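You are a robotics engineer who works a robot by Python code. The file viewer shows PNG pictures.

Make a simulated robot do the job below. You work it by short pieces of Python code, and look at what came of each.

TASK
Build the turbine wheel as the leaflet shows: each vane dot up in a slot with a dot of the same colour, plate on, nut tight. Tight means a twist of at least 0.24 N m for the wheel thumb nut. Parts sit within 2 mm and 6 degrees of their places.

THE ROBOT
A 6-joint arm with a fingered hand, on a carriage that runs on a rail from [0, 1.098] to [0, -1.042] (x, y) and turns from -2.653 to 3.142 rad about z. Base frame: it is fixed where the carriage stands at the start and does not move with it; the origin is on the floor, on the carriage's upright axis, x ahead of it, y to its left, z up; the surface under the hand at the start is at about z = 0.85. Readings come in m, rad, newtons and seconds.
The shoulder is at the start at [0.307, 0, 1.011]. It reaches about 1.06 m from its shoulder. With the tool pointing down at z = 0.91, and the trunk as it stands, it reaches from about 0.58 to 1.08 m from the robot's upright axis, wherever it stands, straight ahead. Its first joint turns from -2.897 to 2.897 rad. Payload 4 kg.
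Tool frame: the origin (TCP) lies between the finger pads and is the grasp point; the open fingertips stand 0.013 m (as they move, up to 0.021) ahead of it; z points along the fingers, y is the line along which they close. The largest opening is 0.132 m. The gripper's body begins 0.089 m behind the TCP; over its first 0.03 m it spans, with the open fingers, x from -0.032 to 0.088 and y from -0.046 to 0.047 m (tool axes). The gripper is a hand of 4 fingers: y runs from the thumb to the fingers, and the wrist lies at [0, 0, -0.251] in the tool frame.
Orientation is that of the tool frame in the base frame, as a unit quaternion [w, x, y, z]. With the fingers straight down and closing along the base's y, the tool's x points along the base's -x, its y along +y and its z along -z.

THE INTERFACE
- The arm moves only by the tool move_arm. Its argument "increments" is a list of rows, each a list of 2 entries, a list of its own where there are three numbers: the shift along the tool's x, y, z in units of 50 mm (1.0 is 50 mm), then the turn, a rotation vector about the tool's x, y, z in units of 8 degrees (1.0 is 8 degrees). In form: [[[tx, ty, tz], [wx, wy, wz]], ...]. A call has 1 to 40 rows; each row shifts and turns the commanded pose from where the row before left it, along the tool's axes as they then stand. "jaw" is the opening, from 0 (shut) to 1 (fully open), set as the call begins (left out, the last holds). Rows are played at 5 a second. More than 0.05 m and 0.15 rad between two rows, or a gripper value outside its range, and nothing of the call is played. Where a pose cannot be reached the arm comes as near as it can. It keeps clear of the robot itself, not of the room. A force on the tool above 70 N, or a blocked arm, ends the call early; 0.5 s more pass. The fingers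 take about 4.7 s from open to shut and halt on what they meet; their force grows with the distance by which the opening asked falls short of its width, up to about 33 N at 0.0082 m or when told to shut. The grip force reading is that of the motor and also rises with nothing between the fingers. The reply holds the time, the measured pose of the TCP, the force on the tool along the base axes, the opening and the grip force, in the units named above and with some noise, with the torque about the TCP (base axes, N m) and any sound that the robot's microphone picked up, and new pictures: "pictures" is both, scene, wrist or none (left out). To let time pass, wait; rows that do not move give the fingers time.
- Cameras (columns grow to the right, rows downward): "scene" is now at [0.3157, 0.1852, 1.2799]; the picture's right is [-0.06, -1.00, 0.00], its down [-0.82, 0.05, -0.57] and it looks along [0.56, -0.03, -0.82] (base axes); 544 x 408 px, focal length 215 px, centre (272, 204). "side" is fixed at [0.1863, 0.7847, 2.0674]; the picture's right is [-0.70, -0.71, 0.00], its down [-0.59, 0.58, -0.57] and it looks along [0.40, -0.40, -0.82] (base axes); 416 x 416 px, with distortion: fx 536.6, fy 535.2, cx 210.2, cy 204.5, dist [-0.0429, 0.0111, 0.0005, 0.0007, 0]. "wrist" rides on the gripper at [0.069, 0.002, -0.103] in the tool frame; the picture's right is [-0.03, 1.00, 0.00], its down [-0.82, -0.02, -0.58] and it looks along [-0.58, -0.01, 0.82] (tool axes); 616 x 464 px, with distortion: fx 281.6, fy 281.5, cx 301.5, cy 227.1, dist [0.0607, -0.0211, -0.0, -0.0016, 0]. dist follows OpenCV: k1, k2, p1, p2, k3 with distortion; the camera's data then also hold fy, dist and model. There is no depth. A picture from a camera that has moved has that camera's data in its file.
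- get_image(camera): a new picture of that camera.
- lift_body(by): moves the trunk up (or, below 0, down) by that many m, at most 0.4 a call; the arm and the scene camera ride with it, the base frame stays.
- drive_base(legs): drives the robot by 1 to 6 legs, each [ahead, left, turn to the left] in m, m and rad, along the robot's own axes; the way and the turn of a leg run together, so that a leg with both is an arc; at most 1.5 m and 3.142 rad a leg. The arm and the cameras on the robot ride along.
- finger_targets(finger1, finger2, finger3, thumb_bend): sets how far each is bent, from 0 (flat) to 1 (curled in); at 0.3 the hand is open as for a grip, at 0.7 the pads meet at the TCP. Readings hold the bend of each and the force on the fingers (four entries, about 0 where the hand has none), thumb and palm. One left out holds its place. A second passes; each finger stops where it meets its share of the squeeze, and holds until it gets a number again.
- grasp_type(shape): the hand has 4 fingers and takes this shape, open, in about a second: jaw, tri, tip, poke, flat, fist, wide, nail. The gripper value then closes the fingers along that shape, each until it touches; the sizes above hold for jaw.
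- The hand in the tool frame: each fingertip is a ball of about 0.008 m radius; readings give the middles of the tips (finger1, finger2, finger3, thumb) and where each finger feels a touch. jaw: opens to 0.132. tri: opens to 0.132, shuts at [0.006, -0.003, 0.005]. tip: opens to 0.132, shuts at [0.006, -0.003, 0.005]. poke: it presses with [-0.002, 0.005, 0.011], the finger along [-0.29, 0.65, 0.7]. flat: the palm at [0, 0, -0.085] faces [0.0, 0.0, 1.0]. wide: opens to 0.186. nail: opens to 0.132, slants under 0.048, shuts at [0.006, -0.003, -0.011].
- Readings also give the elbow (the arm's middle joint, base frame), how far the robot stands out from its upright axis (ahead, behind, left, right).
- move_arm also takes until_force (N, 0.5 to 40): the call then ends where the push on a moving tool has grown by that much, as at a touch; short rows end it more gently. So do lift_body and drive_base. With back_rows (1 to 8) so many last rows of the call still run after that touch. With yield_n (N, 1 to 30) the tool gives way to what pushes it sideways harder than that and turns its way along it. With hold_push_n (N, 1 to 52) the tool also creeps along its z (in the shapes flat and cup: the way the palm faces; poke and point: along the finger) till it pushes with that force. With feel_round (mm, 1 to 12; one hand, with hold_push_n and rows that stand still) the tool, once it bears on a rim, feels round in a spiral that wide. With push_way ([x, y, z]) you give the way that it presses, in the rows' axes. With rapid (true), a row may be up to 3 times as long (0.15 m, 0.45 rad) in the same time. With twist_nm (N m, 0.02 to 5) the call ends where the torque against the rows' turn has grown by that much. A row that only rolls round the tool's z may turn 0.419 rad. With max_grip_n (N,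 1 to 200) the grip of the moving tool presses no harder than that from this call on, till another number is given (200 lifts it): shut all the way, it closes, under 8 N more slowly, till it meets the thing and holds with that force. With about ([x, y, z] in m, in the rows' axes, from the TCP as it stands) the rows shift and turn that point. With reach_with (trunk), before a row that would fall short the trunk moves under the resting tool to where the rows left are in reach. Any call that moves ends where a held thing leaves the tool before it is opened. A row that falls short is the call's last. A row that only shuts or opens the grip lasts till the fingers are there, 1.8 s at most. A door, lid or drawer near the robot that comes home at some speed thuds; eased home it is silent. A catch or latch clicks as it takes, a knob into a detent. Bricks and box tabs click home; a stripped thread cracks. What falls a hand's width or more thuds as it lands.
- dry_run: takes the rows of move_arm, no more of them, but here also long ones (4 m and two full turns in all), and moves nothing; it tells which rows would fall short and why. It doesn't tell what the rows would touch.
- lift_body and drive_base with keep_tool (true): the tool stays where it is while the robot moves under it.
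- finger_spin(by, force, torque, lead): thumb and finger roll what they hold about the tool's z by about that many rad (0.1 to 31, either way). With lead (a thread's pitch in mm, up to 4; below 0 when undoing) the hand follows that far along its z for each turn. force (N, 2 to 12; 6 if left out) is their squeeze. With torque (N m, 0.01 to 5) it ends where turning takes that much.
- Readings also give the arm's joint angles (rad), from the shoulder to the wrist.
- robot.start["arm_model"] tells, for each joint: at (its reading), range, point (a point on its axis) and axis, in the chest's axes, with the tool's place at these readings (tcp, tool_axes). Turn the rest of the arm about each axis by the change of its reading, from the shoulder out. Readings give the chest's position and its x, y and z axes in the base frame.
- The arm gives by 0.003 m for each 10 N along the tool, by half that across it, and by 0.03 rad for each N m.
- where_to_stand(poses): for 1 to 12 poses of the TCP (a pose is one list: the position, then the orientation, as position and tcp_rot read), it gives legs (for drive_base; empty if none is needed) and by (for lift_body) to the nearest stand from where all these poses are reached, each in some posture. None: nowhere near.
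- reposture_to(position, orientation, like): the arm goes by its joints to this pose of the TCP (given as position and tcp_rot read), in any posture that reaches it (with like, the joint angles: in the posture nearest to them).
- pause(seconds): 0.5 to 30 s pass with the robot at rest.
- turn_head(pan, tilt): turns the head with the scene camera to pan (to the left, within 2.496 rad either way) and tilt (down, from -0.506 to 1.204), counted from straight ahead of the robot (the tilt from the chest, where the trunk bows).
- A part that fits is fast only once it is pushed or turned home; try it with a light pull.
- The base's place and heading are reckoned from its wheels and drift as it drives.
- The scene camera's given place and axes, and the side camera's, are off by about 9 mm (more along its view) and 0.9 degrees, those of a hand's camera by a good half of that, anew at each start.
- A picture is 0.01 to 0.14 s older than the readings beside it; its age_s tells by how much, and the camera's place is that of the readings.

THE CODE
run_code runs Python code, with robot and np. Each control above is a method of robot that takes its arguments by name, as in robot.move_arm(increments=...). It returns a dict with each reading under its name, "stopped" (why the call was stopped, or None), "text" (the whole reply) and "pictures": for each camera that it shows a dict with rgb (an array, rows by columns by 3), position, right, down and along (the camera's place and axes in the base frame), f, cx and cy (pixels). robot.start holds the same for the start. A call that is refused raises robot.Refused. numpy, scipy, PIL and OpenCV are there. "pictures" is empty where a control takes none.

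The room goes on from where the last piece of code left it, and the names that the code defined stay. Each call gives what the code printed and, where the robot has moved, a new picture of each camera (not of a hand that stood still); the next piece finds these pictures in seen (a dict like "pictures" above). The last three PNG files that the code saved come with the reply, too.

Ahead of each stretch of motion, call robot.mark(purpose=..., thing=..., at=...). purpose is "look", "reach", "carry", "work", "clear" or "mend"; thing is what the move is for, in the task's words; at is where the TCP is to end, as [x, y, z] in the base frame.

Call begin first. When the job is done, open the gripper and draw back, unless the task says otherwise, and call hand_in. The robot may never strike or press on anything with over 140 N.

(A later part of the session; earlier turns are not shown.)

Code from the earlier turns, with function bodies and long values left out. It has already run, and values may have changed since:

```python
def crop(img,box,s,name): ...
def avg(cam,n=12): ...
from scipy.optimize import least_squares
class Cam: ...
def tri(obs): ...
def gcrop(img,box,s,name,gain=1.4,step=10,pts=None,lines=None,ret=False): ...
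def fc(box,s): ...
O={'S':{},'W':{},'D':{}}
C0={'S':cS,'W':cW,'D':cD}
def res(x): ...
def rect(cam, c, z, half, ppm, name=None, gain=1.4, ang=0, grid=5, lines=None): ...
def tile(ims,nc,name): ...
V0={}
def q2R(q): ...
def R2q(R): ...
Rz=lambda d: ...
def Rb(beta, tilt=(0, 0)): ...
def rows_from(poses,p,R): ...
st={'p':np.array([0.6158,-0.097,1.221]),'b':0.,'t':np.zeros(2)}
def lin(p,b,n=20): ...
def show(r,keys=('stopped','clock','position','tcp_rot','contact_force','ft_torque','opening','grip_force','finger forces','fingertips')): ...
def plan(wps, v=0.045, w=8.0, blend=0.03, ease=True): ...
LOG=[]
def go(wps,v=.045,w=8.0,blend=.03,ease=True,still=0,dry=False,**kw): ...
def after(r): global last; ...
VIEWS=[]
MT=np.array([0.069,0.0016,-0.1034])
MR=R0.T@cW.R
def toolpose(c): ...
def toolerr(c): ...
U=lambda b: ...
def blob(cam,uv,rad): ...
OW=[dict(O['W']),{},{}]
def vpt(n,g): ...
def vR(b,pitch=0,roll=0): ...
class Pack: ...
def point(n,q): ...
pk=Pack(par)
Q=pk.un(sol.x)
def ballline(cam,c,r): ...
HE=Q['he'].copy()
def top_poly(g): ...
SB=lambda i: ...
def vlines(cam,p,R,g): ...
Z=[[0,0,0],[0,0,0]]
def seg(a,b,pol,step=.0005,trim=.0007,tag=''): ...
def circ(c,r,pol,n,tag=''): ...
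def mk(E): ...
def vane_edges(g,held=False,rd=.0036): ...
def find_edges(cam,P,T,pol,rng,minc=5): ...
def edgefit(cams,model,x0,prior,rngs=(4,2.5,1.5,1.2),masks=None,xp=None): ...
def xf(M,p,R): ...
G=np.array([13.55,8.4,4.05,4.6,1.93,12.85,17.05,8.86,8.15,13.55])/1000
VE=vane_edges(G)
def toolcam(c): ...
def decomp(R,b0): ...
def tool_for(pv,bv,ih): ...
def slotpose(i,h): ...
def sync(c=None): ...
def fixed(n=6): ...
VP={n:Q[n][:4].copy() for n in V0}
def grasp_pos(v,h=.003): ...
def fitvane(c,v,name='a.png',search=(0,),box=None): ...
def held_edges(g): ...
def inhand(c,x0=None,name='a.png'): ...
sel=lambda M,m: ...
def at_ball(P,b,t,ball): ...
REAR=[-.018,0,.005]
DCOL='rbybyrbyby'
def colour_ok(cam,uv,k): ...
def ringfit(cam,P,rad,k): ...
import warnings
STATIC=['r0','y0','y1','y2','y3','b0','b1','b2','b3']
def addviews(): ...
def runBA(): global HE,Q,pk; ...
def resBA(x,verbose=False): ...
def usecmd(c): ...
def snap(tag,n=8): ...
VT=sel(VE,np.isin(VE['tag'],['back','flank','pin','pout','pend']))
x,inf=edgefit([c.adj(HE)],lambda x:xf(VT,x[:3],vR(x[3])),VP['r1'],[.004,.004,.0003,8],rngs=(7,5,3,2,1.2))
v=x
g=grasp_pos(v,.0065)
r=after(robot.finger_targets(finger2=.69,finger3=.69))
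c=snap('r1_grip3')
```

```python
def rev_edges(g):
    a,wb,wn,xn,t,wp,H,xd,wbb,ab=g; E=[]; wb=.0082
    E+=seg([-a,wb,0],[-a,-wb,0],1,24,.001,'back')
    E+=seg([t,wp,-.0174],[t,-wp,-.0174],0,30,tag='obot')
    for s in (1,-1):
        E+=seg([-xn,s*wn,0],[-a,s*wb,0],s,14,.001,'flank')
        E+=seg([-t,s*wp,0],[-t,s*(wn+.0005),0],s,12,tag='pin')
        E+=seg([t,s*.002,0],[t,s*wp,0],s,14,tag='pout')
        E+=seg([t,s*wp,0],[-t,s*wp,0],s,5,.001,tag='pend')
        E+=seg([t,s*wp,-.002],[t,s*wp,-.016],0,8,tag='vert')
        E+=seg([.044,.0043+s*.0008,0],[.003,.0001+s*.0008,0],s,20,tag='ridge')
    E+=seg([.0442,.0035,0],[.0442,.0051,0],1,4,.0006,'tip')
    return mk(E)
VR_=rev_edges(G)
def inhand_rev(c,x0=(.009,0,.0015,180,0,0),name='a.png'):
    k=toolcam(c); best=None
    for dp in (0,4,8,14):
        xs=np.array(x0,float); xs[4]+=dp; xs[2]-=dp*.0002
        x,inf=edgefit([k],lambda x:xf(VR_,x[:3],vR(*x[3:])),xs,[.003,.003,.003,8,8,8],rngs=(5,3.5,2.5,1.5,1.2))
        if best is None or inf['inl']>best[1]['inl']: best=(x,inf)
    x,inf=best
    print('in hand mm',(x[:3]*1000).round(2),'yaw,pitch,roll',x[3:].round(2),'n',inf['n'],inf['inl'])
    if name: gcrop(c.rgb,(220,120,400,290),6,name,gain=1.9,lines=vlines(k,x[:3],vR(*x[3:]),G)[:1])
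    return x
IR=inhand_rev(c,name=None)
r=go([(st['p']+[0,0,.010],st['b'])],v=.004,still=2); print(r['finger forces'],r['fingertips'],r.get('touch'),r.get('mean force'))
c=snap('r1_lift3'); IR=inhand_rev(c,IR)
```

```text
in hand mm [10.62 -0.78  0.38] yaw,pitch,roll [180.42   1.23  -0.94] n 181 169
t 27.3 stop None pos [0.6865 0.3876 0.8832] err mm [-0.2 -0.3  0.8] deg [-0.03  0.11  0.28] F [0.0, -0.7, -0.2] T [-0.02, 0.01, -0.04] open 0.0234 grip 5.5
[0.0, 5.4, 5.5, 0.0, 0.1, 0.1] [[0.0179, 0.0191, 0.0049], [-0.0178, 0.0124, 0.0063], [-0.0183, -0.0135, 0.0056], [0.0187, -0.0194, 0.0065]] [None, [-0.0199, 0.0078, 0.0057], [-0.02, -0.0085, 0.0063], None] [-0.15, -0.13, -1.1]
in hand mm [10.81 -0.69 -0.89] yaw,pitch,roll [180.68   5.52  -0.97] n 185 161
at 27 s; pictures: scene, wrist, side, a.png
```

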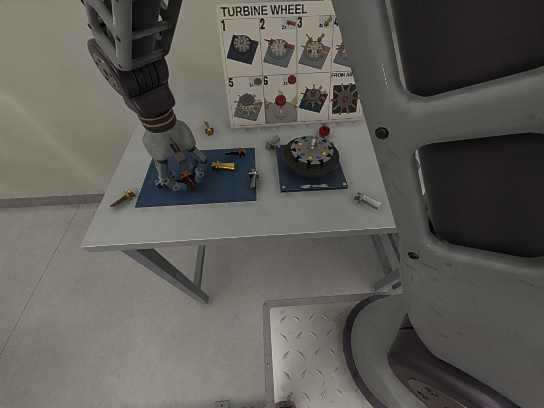

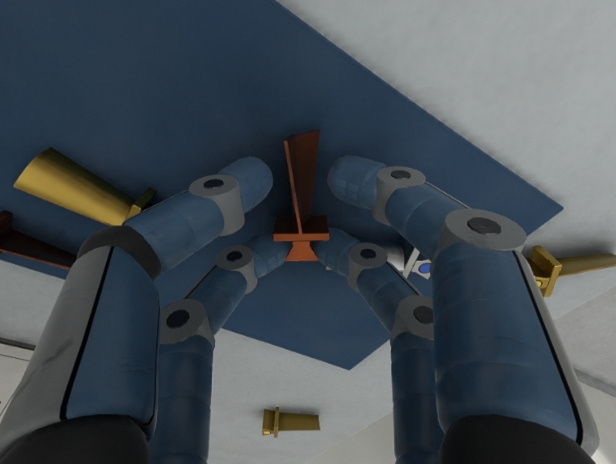

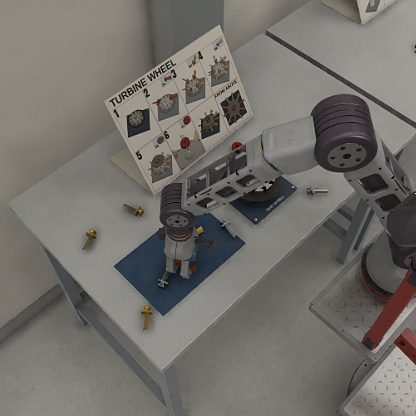

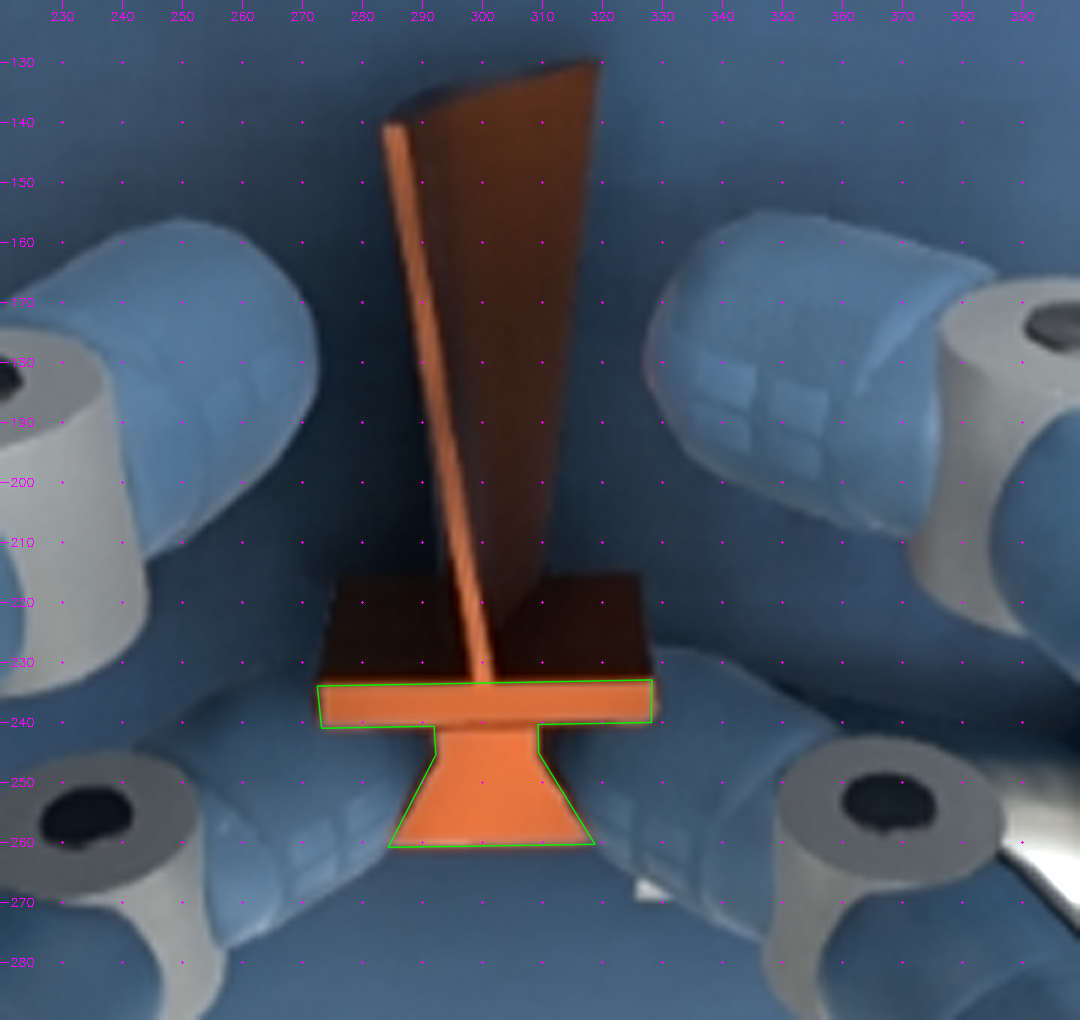

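```python
w=[(st['p']+[0,0,.03],st['b']+10),at_ball([.775,.445,.895],122,(0,78),REAR),at_ball([.775,.445,.865],122,(0,78),REAR)]
print(go(w,dry=True))
robot.mark(purpose='mend',thing='red vane',at=[float(a) for a in w[-1][0]])
r=after(robot.pause(seconds=2.0)); print(r['finger forces'],r['fingertips'],r.get('mean force'),r.get('touch'))
c=snap('r1_lift4'); IR=inhand_rev(c,IR,name=None)
for s_,l in LOG: print(l['clock'],l.get('mean force'))
```

```text
('every row is in reach\nfingertips at the last pose, as now bent (base frame): [[0.763, 0.429, 0.9], [0.764, 0.438, 0.865], [0.786, 0.452, 0.865], [0.795, 0.448, 0.901]]', 18)
t 29.3 stop None pos [0.6865 0.3876 0.8832] err mm [-0.2 -0.3  0.8] deg [-0.03  0.11  0.28] F [-0.6, 0.0, 0.3] T [-0.04, 0.02, 0.02] open 0.0234 grip 5.7
[0.0, 5.5, 5.4, 0.0, 0.0, 0.0] [[0.0179, 0.0191, 0.0049], [-0.0178, 0.0124, 0.0063], [-0.0183, -0.0135, 0.0056], [0.0187, -0.0194, 0.0065]] [0.17, 0.13, -0.76] [None, [-0.02, 0.009, 0.0061], [-0.0192, -0.0076, 0.0059], None]
in hand mm [10.74 -0.69 -0.81] yaw,pitch,roll [180.68   5.53  -1.  ] n 185 159
3.2 None
6.7 [-0.31, -0.12, 0.03]
8.2 [0.31, -0.1, -0.18]
9.5 [0.04, 0.04, 0.07]
10.8 None
12.4 None
13.5 None
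14.8 [-0.24, 0.21, 0.01]
16.1 [-0.14, 0.29, -0.58]
17.1 [-0.33, -0.04, -0.58]
18.4 None
23.6 None
24.5 None
25.8 [0.0, 0.01, 0.25]
27.3 [-0.15, -0.13, -1.1]
29.3 [0.17, 0.13, -0.76]
at 29 s; pictures: scene, wrist, side
```

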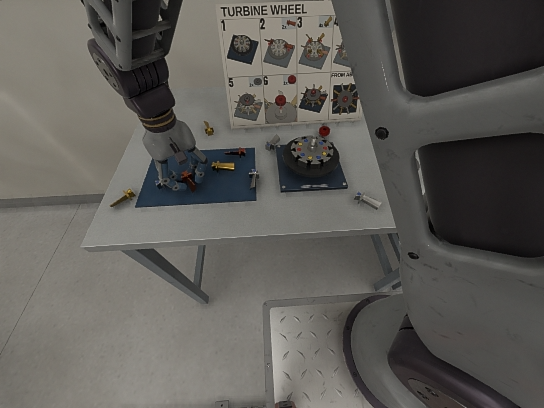

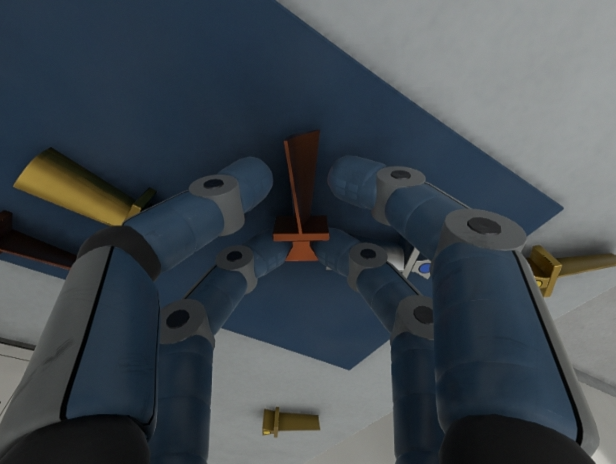

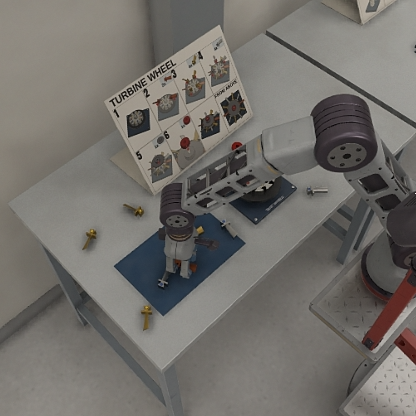

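```python
r=after(robot.finger_targets(finger2=.715,finger3=.715,finger1=.715,thumb_bend=.69)); print(r['bend'],r['finger forces'],r['fingertips'],r.get('mean force'),r.get('touch'))
c=snap('r1_lift5'); IR=inhand_rev(c,IR)
```

```text
t 30.2 stop None pos [0.6865 0.3876 0.8832] err mm [-0.2 -0.3  0.8] deg [-0.03  0.11  0.28] F [-0.9, 0.3, -0.2] T [-0.02, -0.01, -0.02] open 0.0027 grip 6.9
[0.7, 0.67, 0.67, 0.69] [0.3, 6.1, 5.5, 0.0, 0.8, 0.1] [[0.0176, 0.0077, 0.0056], [-0.0178, 0.0124, 0.0063], [-0.0183, -0.0135, 0.0056], [0.0188, -0.0089, 0.0047]] [-0.06, 0.04, -0.64] [[0.0184, 0.0014, 0.0078], [-0.0193, 0.008, 0.006], [-0.0201, -0.0081, 0.0063], [0.0187, -0.0024, 0.0062]]
in hand mm [ 9.96 -0.15  0.4 ] yaw,pitch,roll [179.38   5.68  -0.18] n 182 159
at 30 s; pictures: scene, wrist, side, a.png
```

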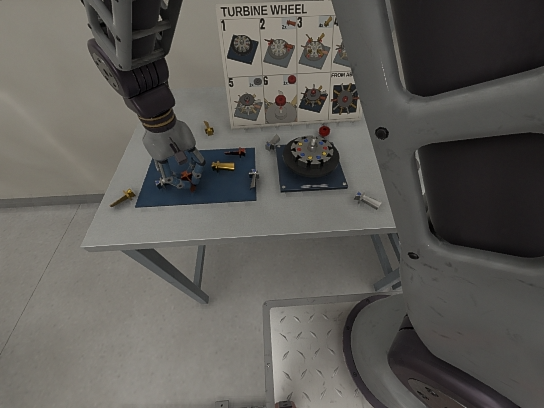

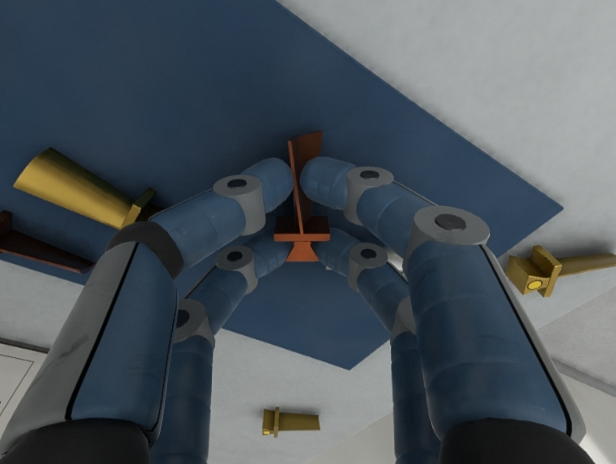

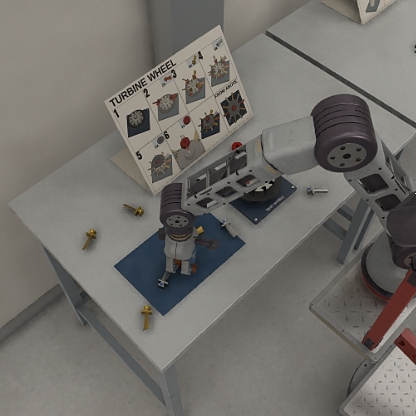

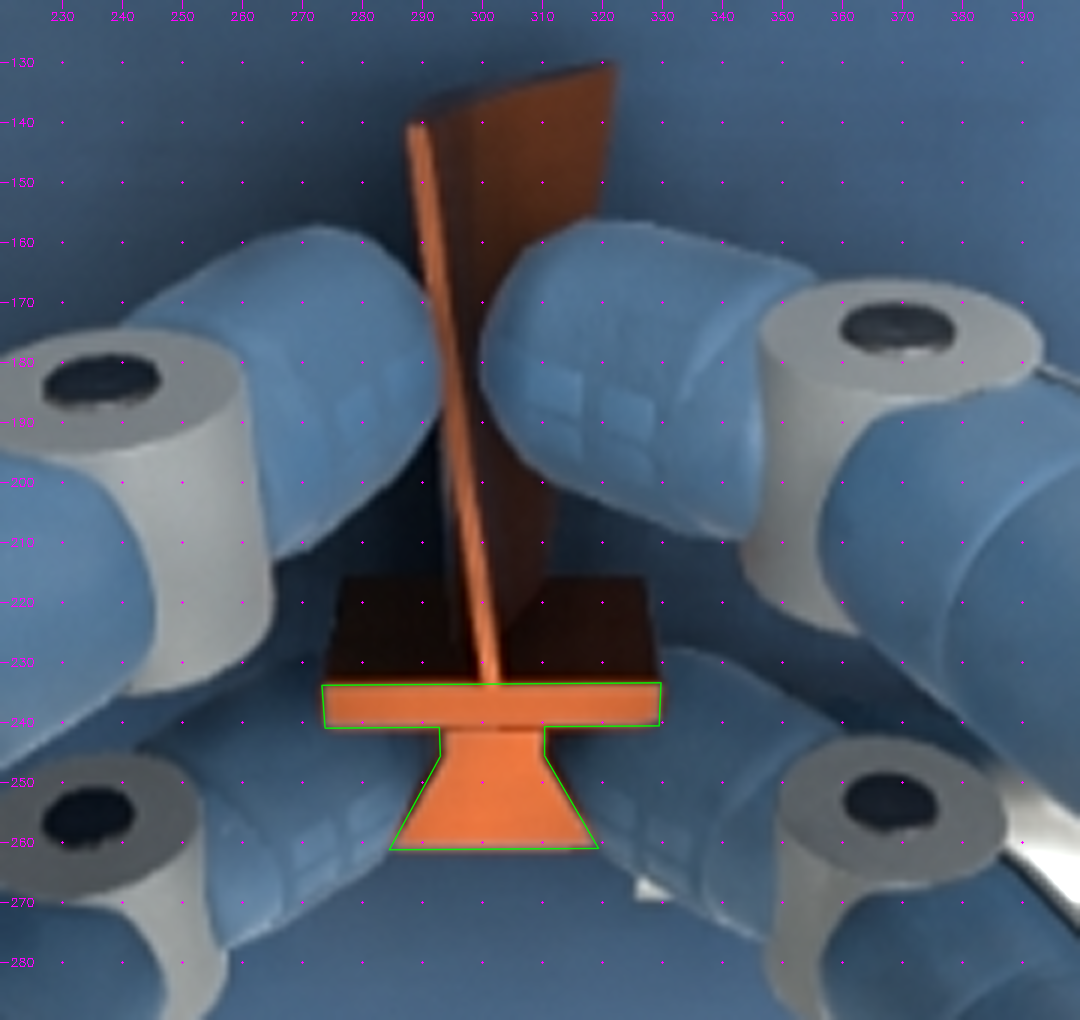

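```python
def fing(r): print('bend',r['bend'],'forces',r['finger forces'],'meanF',r.get('mean force')); print('tips',(np.array(r['fingertips'])*1000).round(1).tolist()); print('touch',[None if t is None else (np.array(t)*1000).round(1).tolist() for t in (r.get('touch') or [])])
r=after(robot.move_arm(increments=[Z],max_grip_n=28)); fing(r)
r=after(robot.finger_targets(finger2=.715,finger3=.715,finger1=.73,thumb_bend=.705)); fing(r)
c=snap('r1_lift6'); IR=inhand_rev(c,IR)
```

```text
t 30.9 stop None pos [0.6865 0.3876 0.8832] err mm [-0.2 -0.3  0.8] deg [-0.03  0.11  0.28] F [-0.4, 0.3, -0.3] T [-0.03, 0.01, 0.0] open 0.0009 grip 7.0
bend [0.72, 0.67, 0.67, 0.69] forces [1.6, 5.9, 5.7, 0.0, 1.4, 0.0] meanF [-0.05, 0.06, -0.3]
tips [[18.2, 5.6, 3.2], [-17.8, 12.4, 6.3], [-18.3, -13.5, 5.6], [20.1, -10.9, 4.8]]
touch [[15.8, 0.3, 8.5], [-19.4, 7.7, 6.5], [-20.6, -7.3, 5.5], [20.2, -4.2, 6.3]]
t 32.2 stop None pos [0.6866 0.3875 0.8834] err mm [-0.1 -0.4  1. ] deg [0.08 0.14 0.28] F [0.1, -0.7, 0.2] T [-0.02, 0.03, 0.04] open 0.0001 grip 7.8
bend [0.72, 0.67, 0.67, 0.7] forces [0.0, 7.1, 6.3, 0.1, 1.9, 0.0] meanF [-0.18, -0.08, 0.08]
tips [[18.8, 4.2, 2.1], [-17.8, 12.4, 6.3], [-18.3, -13.5, 5.6], [17.9, -8.4, 6.2]]
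touch [None, [-19.2, 8.6, 6.2], [-19.6, -7.2, 6.2], [18.1, -3.4, 7.3]]
in hand mm [10.95 -0.12 -2.6 ] yaw,pitch,roll [179.62  11.79   0.08] n 173 134
at 32 s; pictures: scene, wrist, side, a.png
```

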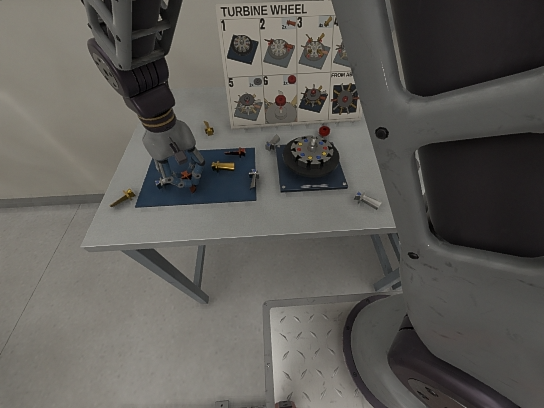

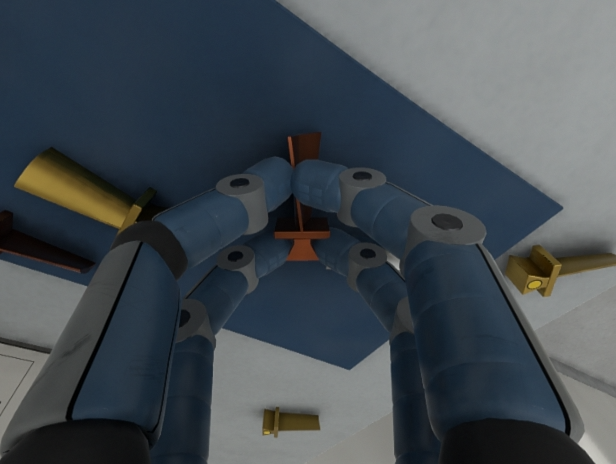

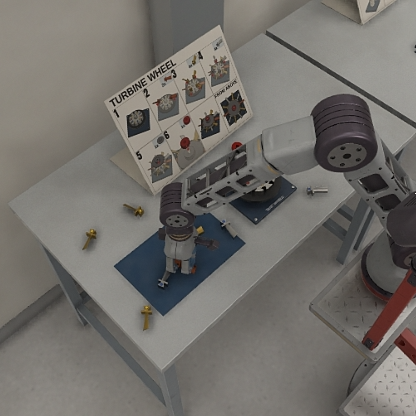

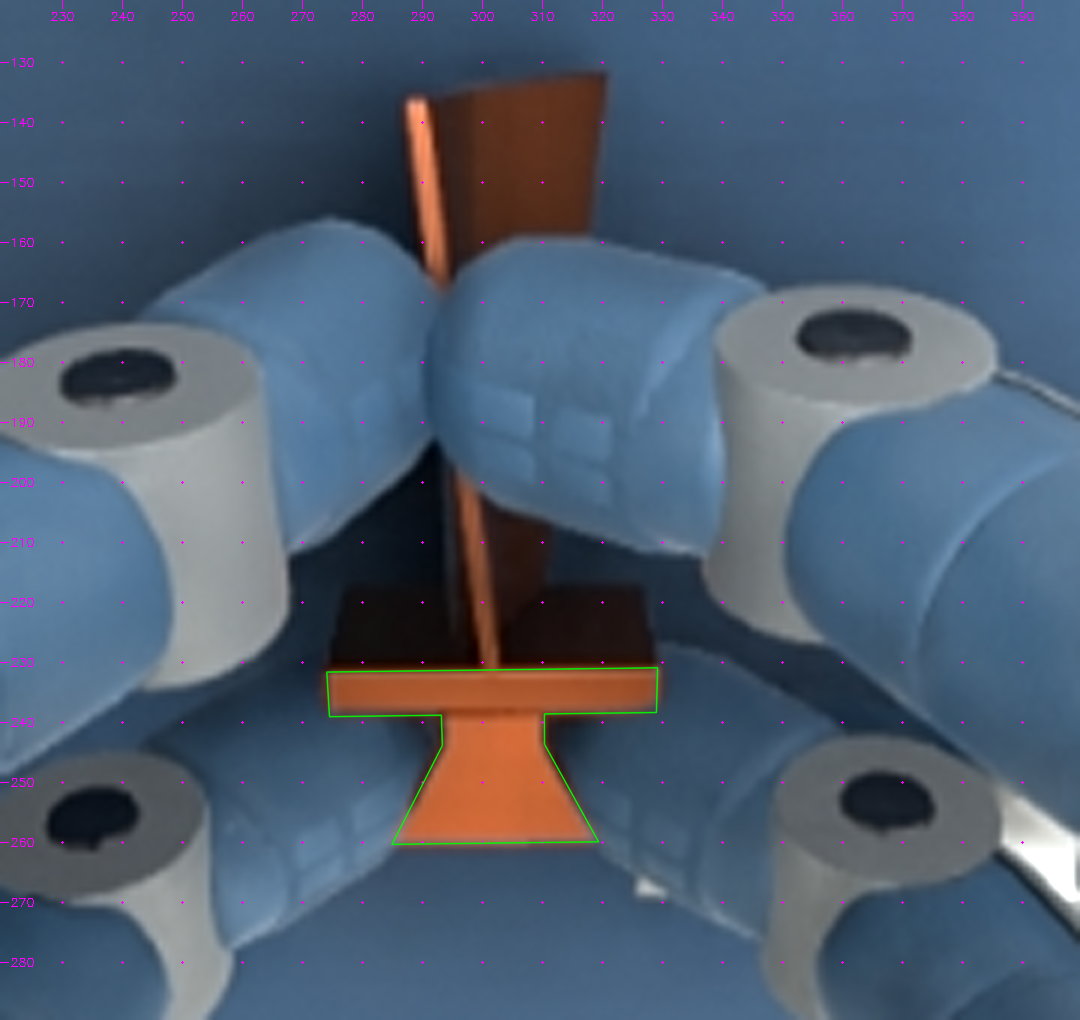

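```python
r=after(robot.finger_targets(finger2=.78,finger3=.78,finger1=.63,thumb_bend=.63)); fing(r)
c=snap('r1_lift7'); IR=inhand_rev(c,(.0107,-.0005,-.001,180,5,0))
```

```text
t 33.2 stop None pos [0.6865 0.3876 0.8832] err mm [-0.2 -0.3  0.8] deg [-0.03  0.11  0.28] F [0.7, -0.3, -0.8] T [0.01, 0.02, -0.03] open 0.0259 grip 9.0
bend [0.63, 0.67, 0.67, 0.63] forces [0.0, 9.3, 8.9, 0.0, 0.0, 0.0] meanF [-0.2, -0.02, -0.38]
tips [[19.0, 19.6, 5.0], [-18.8, 12.1, 6.6], [-18.2, -12.6, 6.0], [17.3, -21.3, 5.8]]
touch [None, [-19.1, 8.7, 6.4], [-20.0, -8.5, 6.0], None]
in hand mm [10.75 -0.29 -1.63] yaw,pitch,roll [180.44  12.43   0.22] n 185 162
at 33 s; pictures: scene, wrist, side, a.png
```

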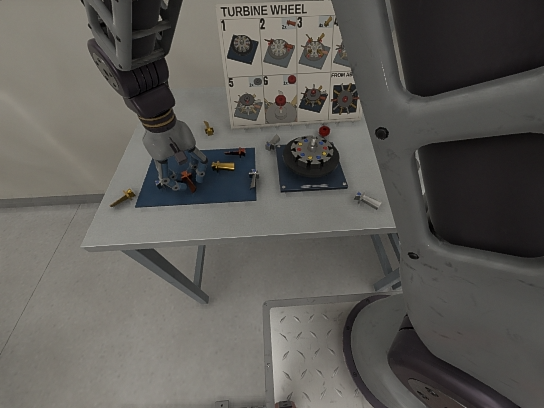

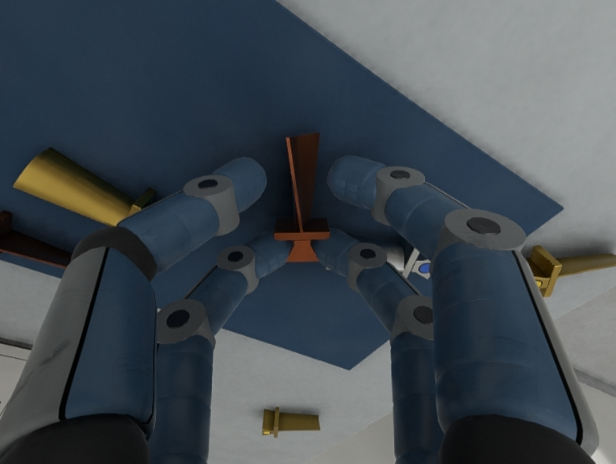

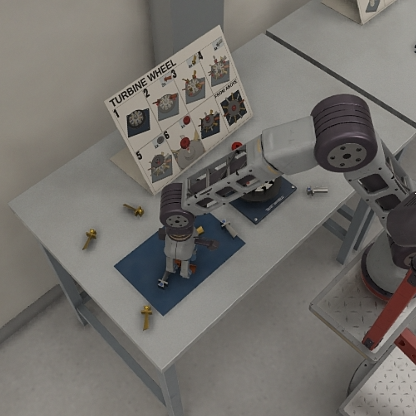

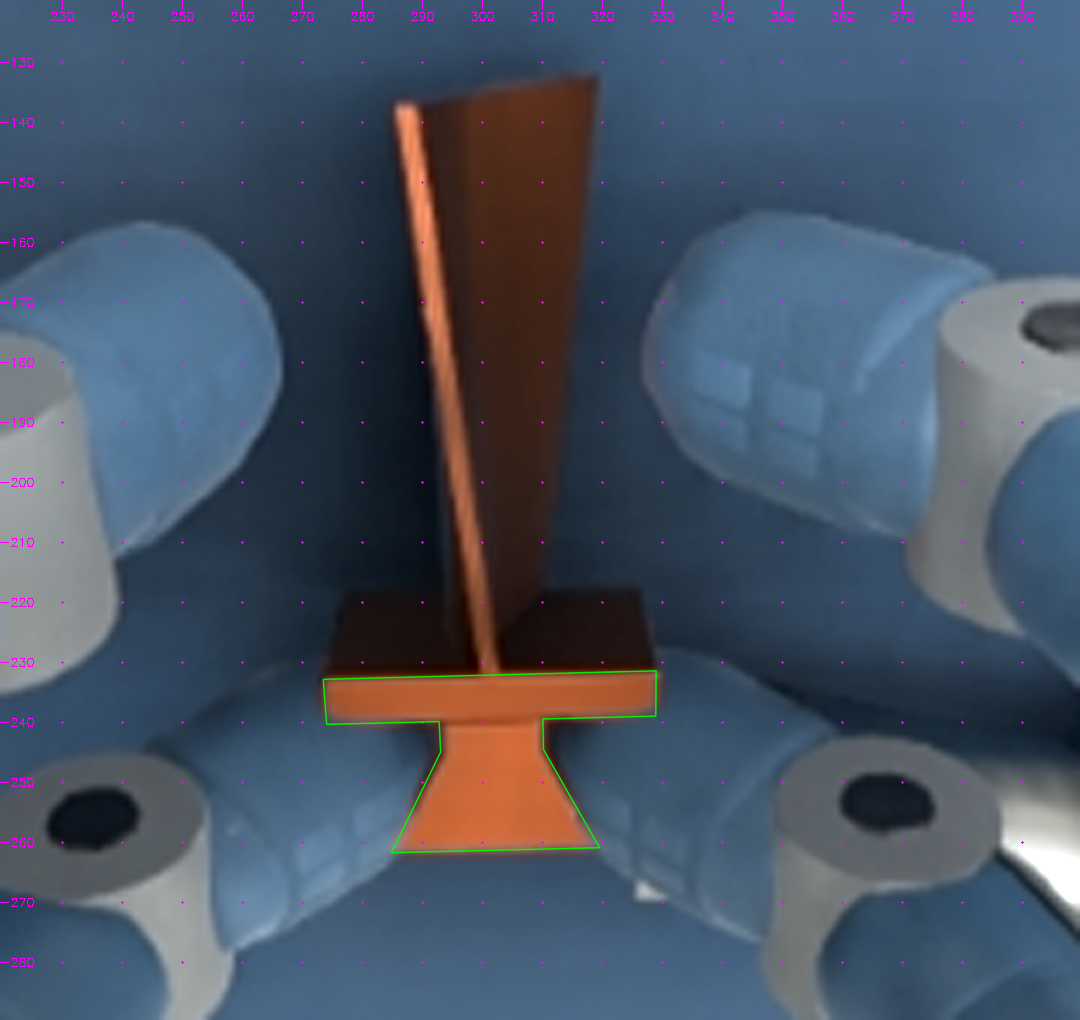

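```python
r=go([(st['p']-[0,0,.0105],st['b'])],v=.006,max_grip_n=200,still=2); fing(r)
c=snap('r1_lift8'); IR=inhand_rev(c,(.0107,-.0005,.0005,180,0,0),name=None)
r=go([(st['p']+[0,0,.012],st['b'])],v=.008,still=2); fing(r)
c=snap('r1_lift9'); IR=inhand_rev(c,IR)
```

```text
t 34.4 stop None pos [0.6861 0.3901 0.8722] err mm [-0.6  2.2  0.3] deg [-0.03  0.11  0.28] F [0.2, -0.6, 0.1] T [-0.02, 0.05, 0.03] open 0.0259 grip 9.0
bend [0.63, 0.67, 0.67, 0.63] forces [0.0, 10.0, 9.3, 0.1, 0.0, 0.0] meanF [0.21, -0.2, 0.24]
tips [[19.0, 19.6, 5.0], [-18.8, 12.1, 6.6], [-18.2, -12.6, 6.0], [17.8, -21.4, 6.1]]
touch [None, [-19.1, 7.4, 5.9], [-19.3, -8.0, 6.2], None]
in hand mm [11.27 -0.25  0.93] yaw,pitch,roll [180.43   1.04  -0.27] n 180 163
t 35.7 stop None pos [0.6852 0.3888 0.8829] err mm [-1.5  0.9 -1. ] deg [-0.03  0.11  0.28] F [-0.5, 0.3, -1.0] T [0.01, 0.0, 0.0] open 0.0259 grip 9.2
bend [0.63, 0.67, 0.67, 0.63] forces [0.0, 9.6, 9.2, 0.0, 0.0, 0.1] meanF [0.5, -0.03, -0.42]
tips [[19.0, 19.6, 5.0], [-18.8, 12.1, 6.6], [-18.2, -12.6, 6.0], [17.8, -21.4, 6.1]]
touch [None, [-18.5, 8.3, 6.1], [-19.9, -7.4, 5.9], None]
in hand mm [10.76 -0.23 -0.13] yaw,pitch,roll [180.37   7.55   0.31] n 184 164
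at 36 s; pictures: scene, wrist, side, a.png
```

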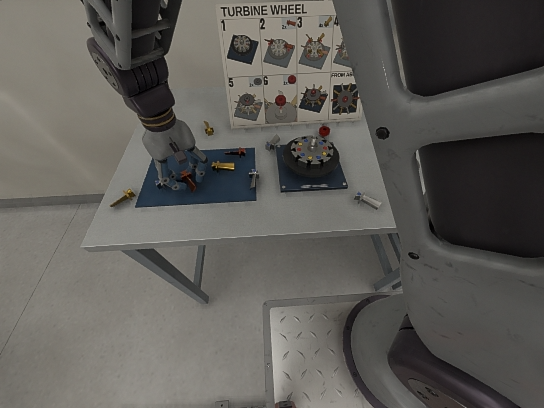

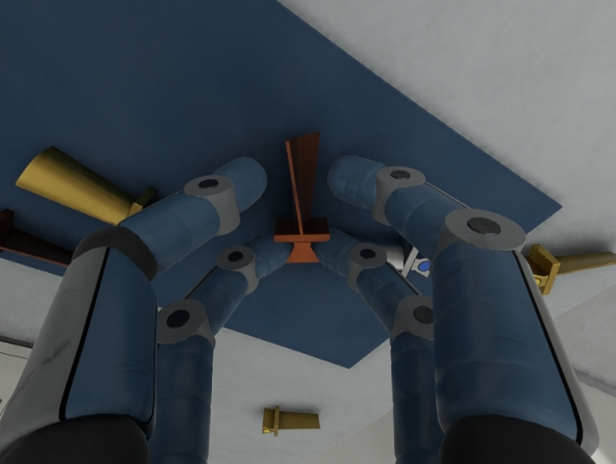

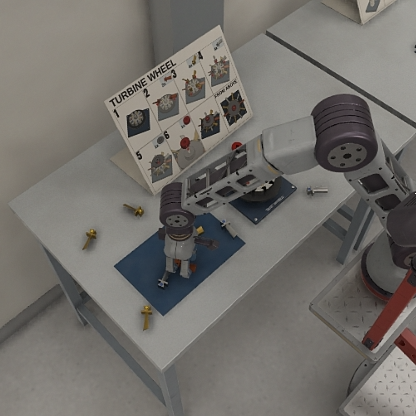

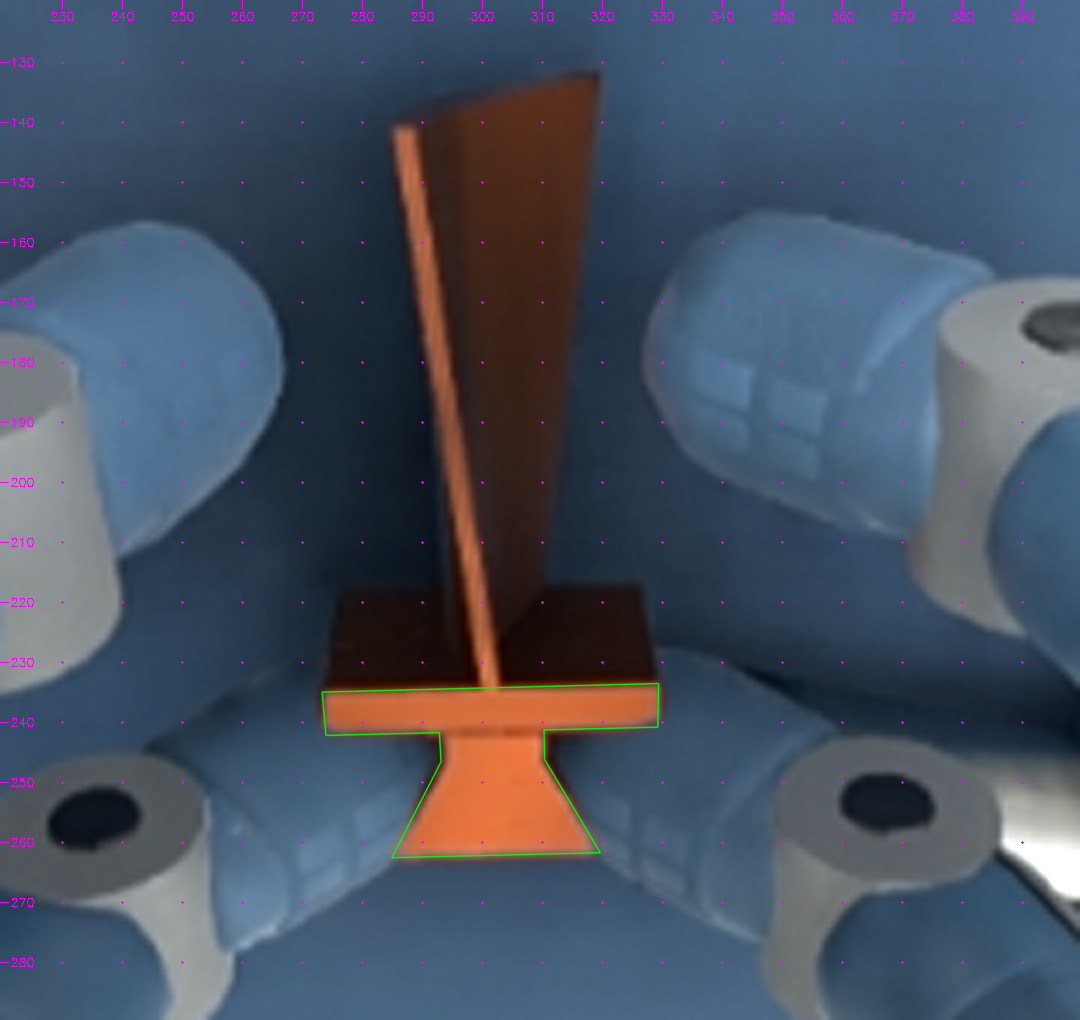

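```python
r=go([(st['p']+[0,0,.012],st['b'])],v=.008,still=1); fing(r)
c=snap('r1_lift10'); IR=inhand_rev(c,IR)
```

```text
t 36.9 stop None pos [0.6862 0.3887 0.8958] err mm [-0.5  0.8 -0.1] deg [-0.03  0.11  0.28] F [0.3, -0.4, -1.2] T [0.01, 0.0, 0.01] open 0.0259 grip 9.3
bend [0.63, 0.67, 0.67, 0.63] forces [0.0, 9.5, 9.2, 0.0, 0.0, 0.0] meanF None
tips [[19.0, 19.6, 5.0], [-18.8, 12.1, 6.6], [-18.2, -12.6, 6.0], [17.8, -21.4, 6.1]]
touch [None, [-18.8, 7.6, 6.2], [-19.8, -7.4, 6.0], None]
in hand mm [10.55 -0.22  0.1 ] yaw,pitch,roll [180.32   7.4    0.19] n 192 163
at 37 s; pictures: scene, wrist, side, a.png
```

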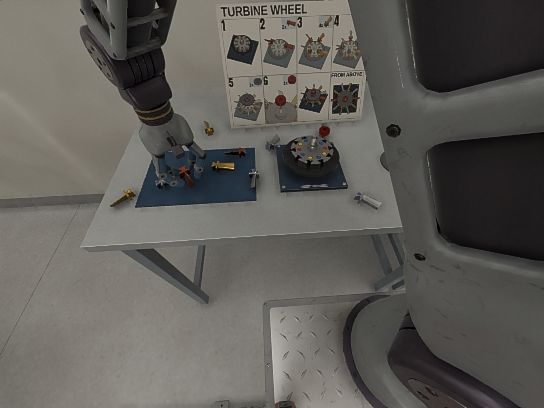

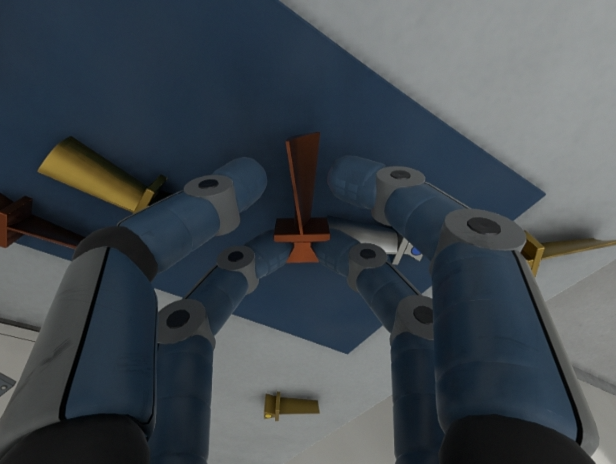

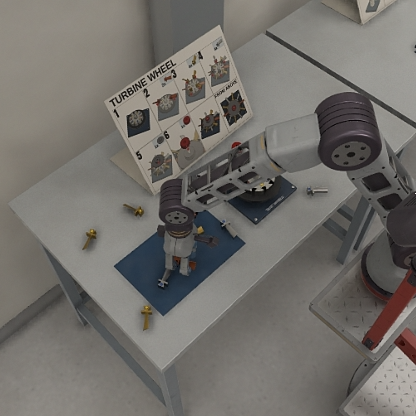

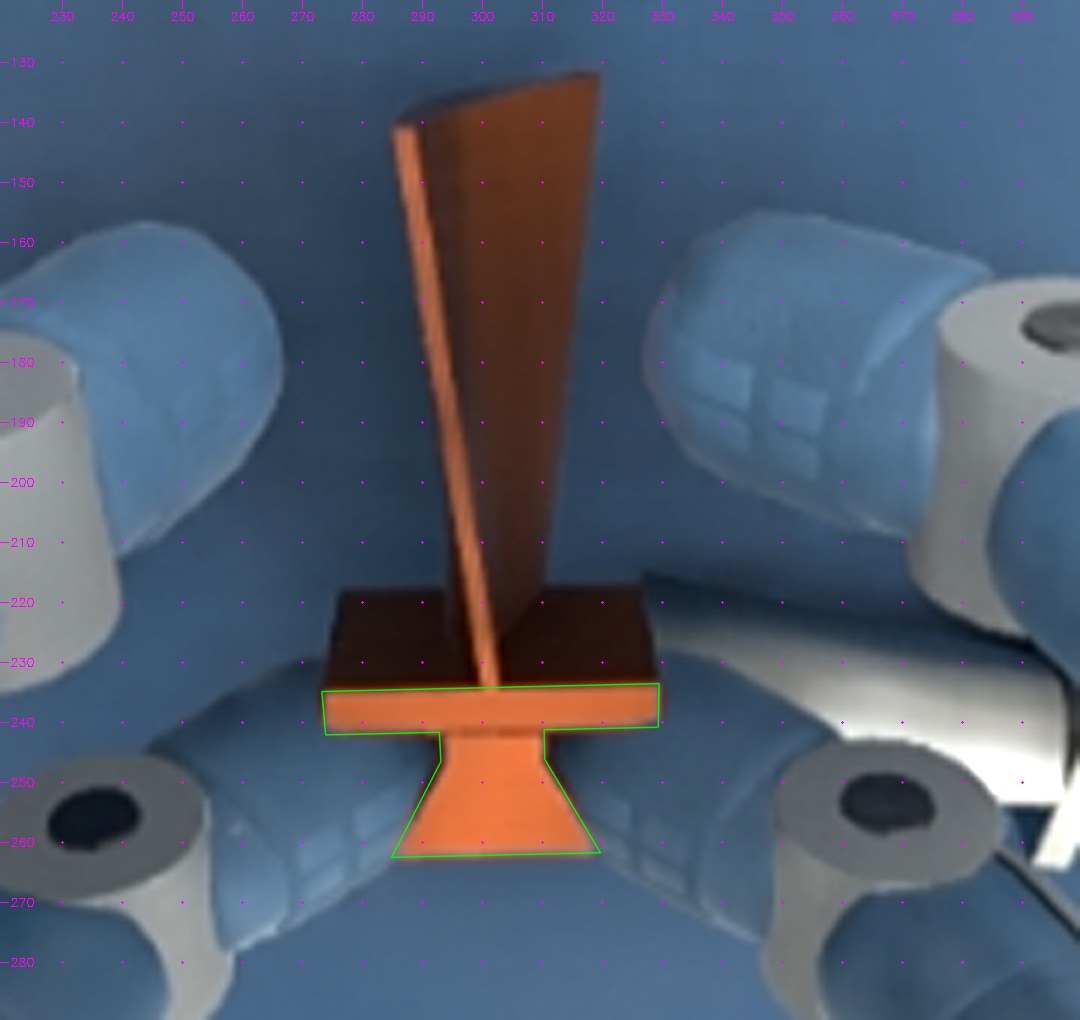

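```python
def plan(wps,v=.045,w=8.0,blend=.03,ease=3):
    ease=3 if ease is True else (ease or 1)
    X=[np.r_[st['p'],st['b'],st['t']]]
    for q in wps: X.append(np.r_[q[0],q[1],q[2] if len(q)>2 else X[-1][4:]])
    X=np.array(X); pts=[X[0]]
    for i in range(1,len(X)-1):
        la=np.linalg.norm((X[i]-X[i-1])[:3]); lb=np.linalg.norm((X[i+1]-X[i])[:3])
        a=X[i]+(X[i-1]-X[i])*min(.5,blend/max(la,1e-6)); b=X[i]+(X[i+1]-X[i])*min(.5,blend/max(lb,1e-6))
        for s in np.linspace(0,1,15): pts.append((1-s)**2*a+2*s*(1-s)*X[i]+s*s*b)
    pts.append(X[-1]); pts=np.array(pts); d=np.diff(pts,axis=0)
    c=np.r_[0,np.cumsum(np.maximum(np.linalg.norm(d[:,:3],axis=1)/v,np.linalg.norm(d[:,3:],axis=1)/w)+1e-9)]
    L=c[-1]; n=1
    while True:
        prof=np.array([min(1,(i+1)/ease,(n-i)/ease) for i in range(n)])
        if prof.sum()>=L-1e-6: break
        n+=1
    s=np.cumsum(prof)/prof.sum()*L
    return np.array([np.interp(s,c,pts[:,k]) for k in range(6)]).T
SP=np.array([.783,.447,.857])
w=[(st['p']+[.01,.006,.012],st['b']+8,(0,8)),at_ball(SP+[0,0,.024],123,(0,78),REAR)]
print(go(w,dry=True,v=.015,w=7,ease=5))
r=go(w,v=.015,w=7,ease=5); fing(r)
c=snap('r1_tilt'); IR=inhand_rev(c,IR-[0,0,0,0,5,0])
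s_,d_=fixed()
tile([gcrop(s_.rgb,(60,60,260,230),4,None,ret=True),gcrop(d_.rgb,(60,180,260,350),4,None,ret=True)],2,'b.png')
```

```text
('every row is in reach\nfingertips at the last pose, as now bent (base frame): [[0.771, 0.431, 0.916], [0.773, 0.44, 0.881], [0.793, 0.453, 0.881], [0.805, 0.452, 0.916]]', 22)
t 41.8 stop None pos [0.7816 0.448  0.8992] err mm [-0.8  0.  -0.4] deg [0.05 0.16 0.09] F [0.7, 0.4, -0.2] T [0.01, 0.02, 0.04] open 0.0259 grip 9.4
bend [0.63, 0.67, 0.67, 0.63] forces [0.0, 9.6, 9.0, 0.0, 0.1, 0.0] meanF None
tips [[19.0, 19.6, 5.0], [-18.8, 12.1, 6.6], [-18.2, -12.6, 6.0], [17.8, -21.4, 6.1]]
touch [None, [-18.7, 7.8, 6.3], [-18.5, -8.5, 6.0], None]
in hand mm [ 9.93 -0.44  0.56] yaw,pitch,roll [182.07   8.71  -2.26] n 152 116
at 42 s; pictures: scene, wrist, side, a.png, b.png
```

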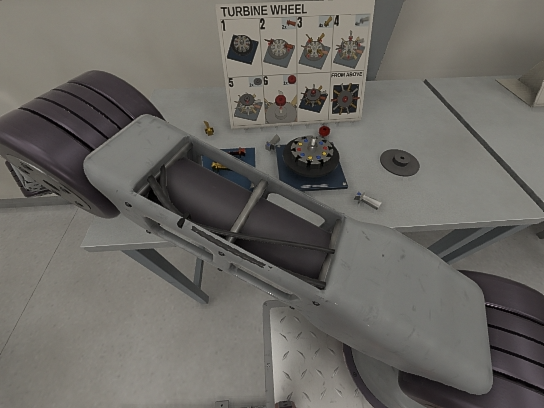

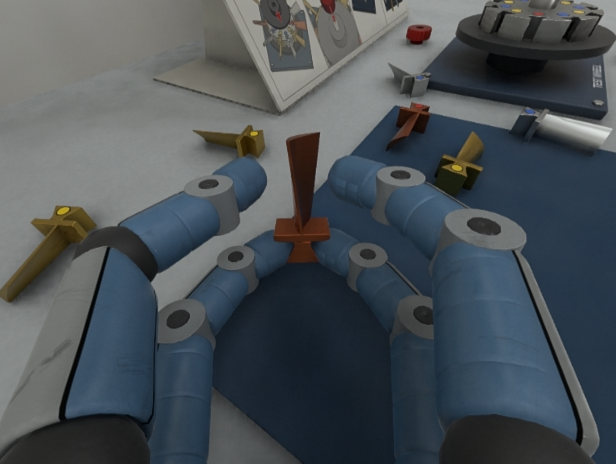

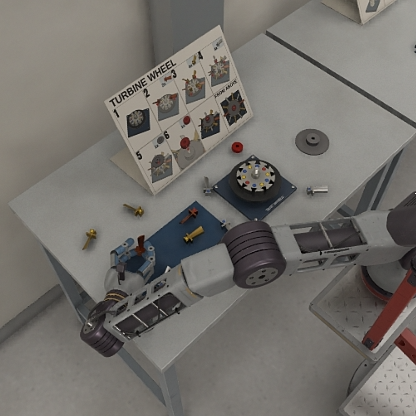

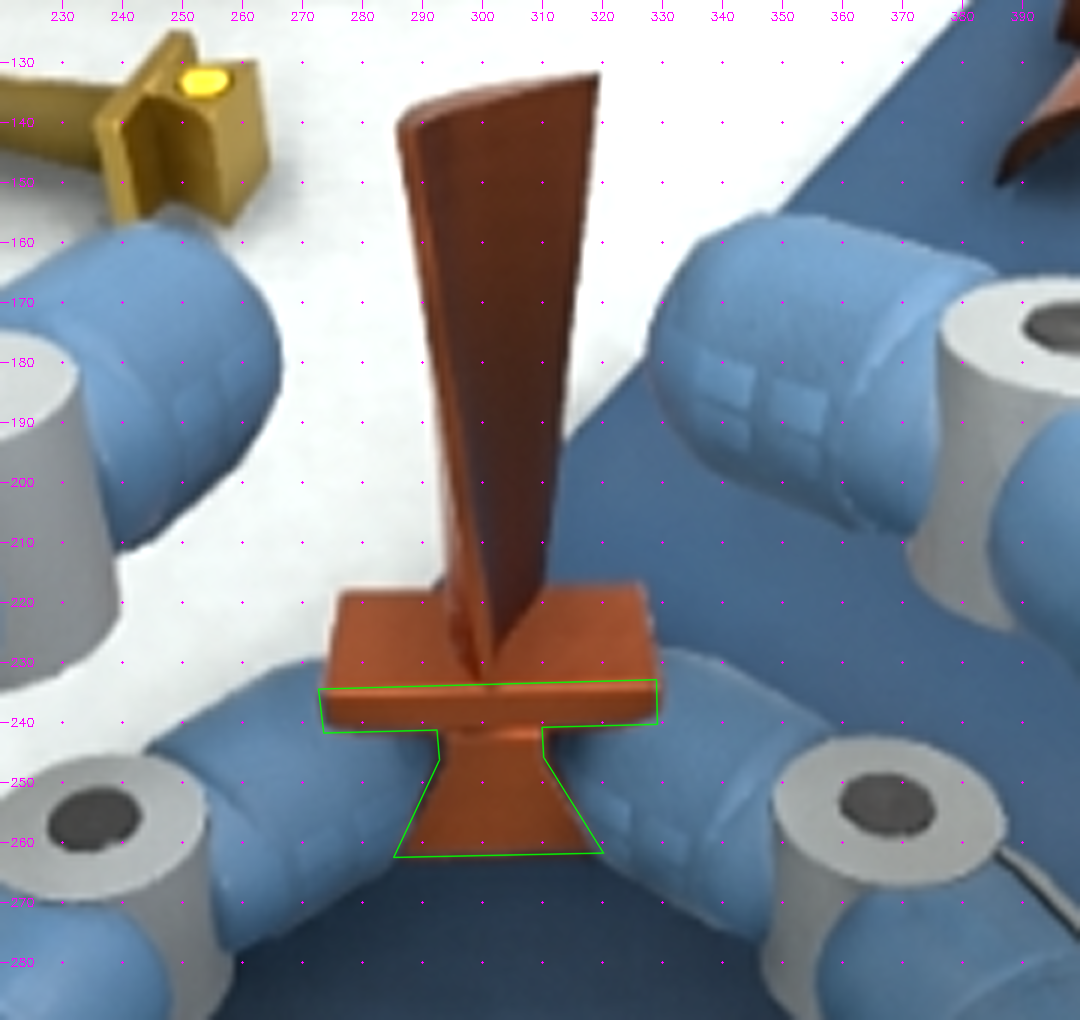

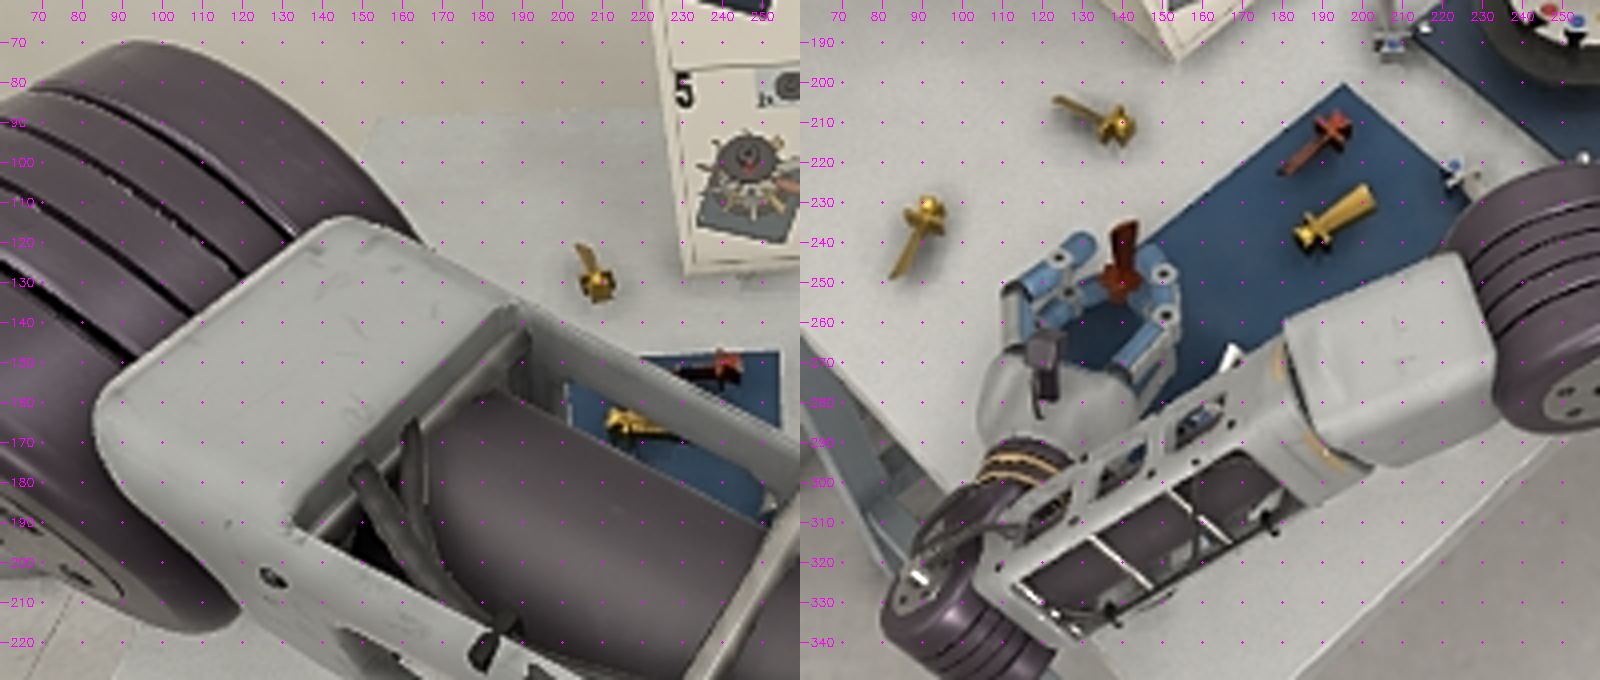

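```python
r=go([at_ball(SP+[0,0,.0068],123,(0,81),REAR)],v=.004,w=2,ease=2,until_force=3,still=2); fing(r)
if r['stopped']: sync(); print(st,st['p']+Rb(st['b'],st['t'])@REAR)
c=snap('r1_down'); IR=inhand_rev(c,IR)
```

```text
t 43.5 stop None pos [0.7818 0.4486 0.8826] err mm [-0.  -0.2  0.2] deg [ 0.06  0.1  -0.02] F [0.3, 0.1, -0.8] T [0.03, 0.0, 0.0] open 0.0259 grip 8.9
bend [0.63, 0.67, 0.67, 0.63] forces [0.0, 9.5, 9.2, 0.0, 0.0, 0.0] meanF [0.43, 0.15, -0.43]
tips [[19.0, 19.6, 5.0], [-18.8, 12.1, 6.6], [-18.2, -12.6, 6.0], [17.8, -21.4, 6.1]]
touch [None, [-19.1, 8.2, 5.7], [-19.2, -7.6, 6.0], None]
in hand mm [ 9.8  -0.37  0.68] yaw,pitch,roll [182.1    8.48  -2.18] n 145 106
at 44 s; pictures: scene, wrist, side, a.png
```

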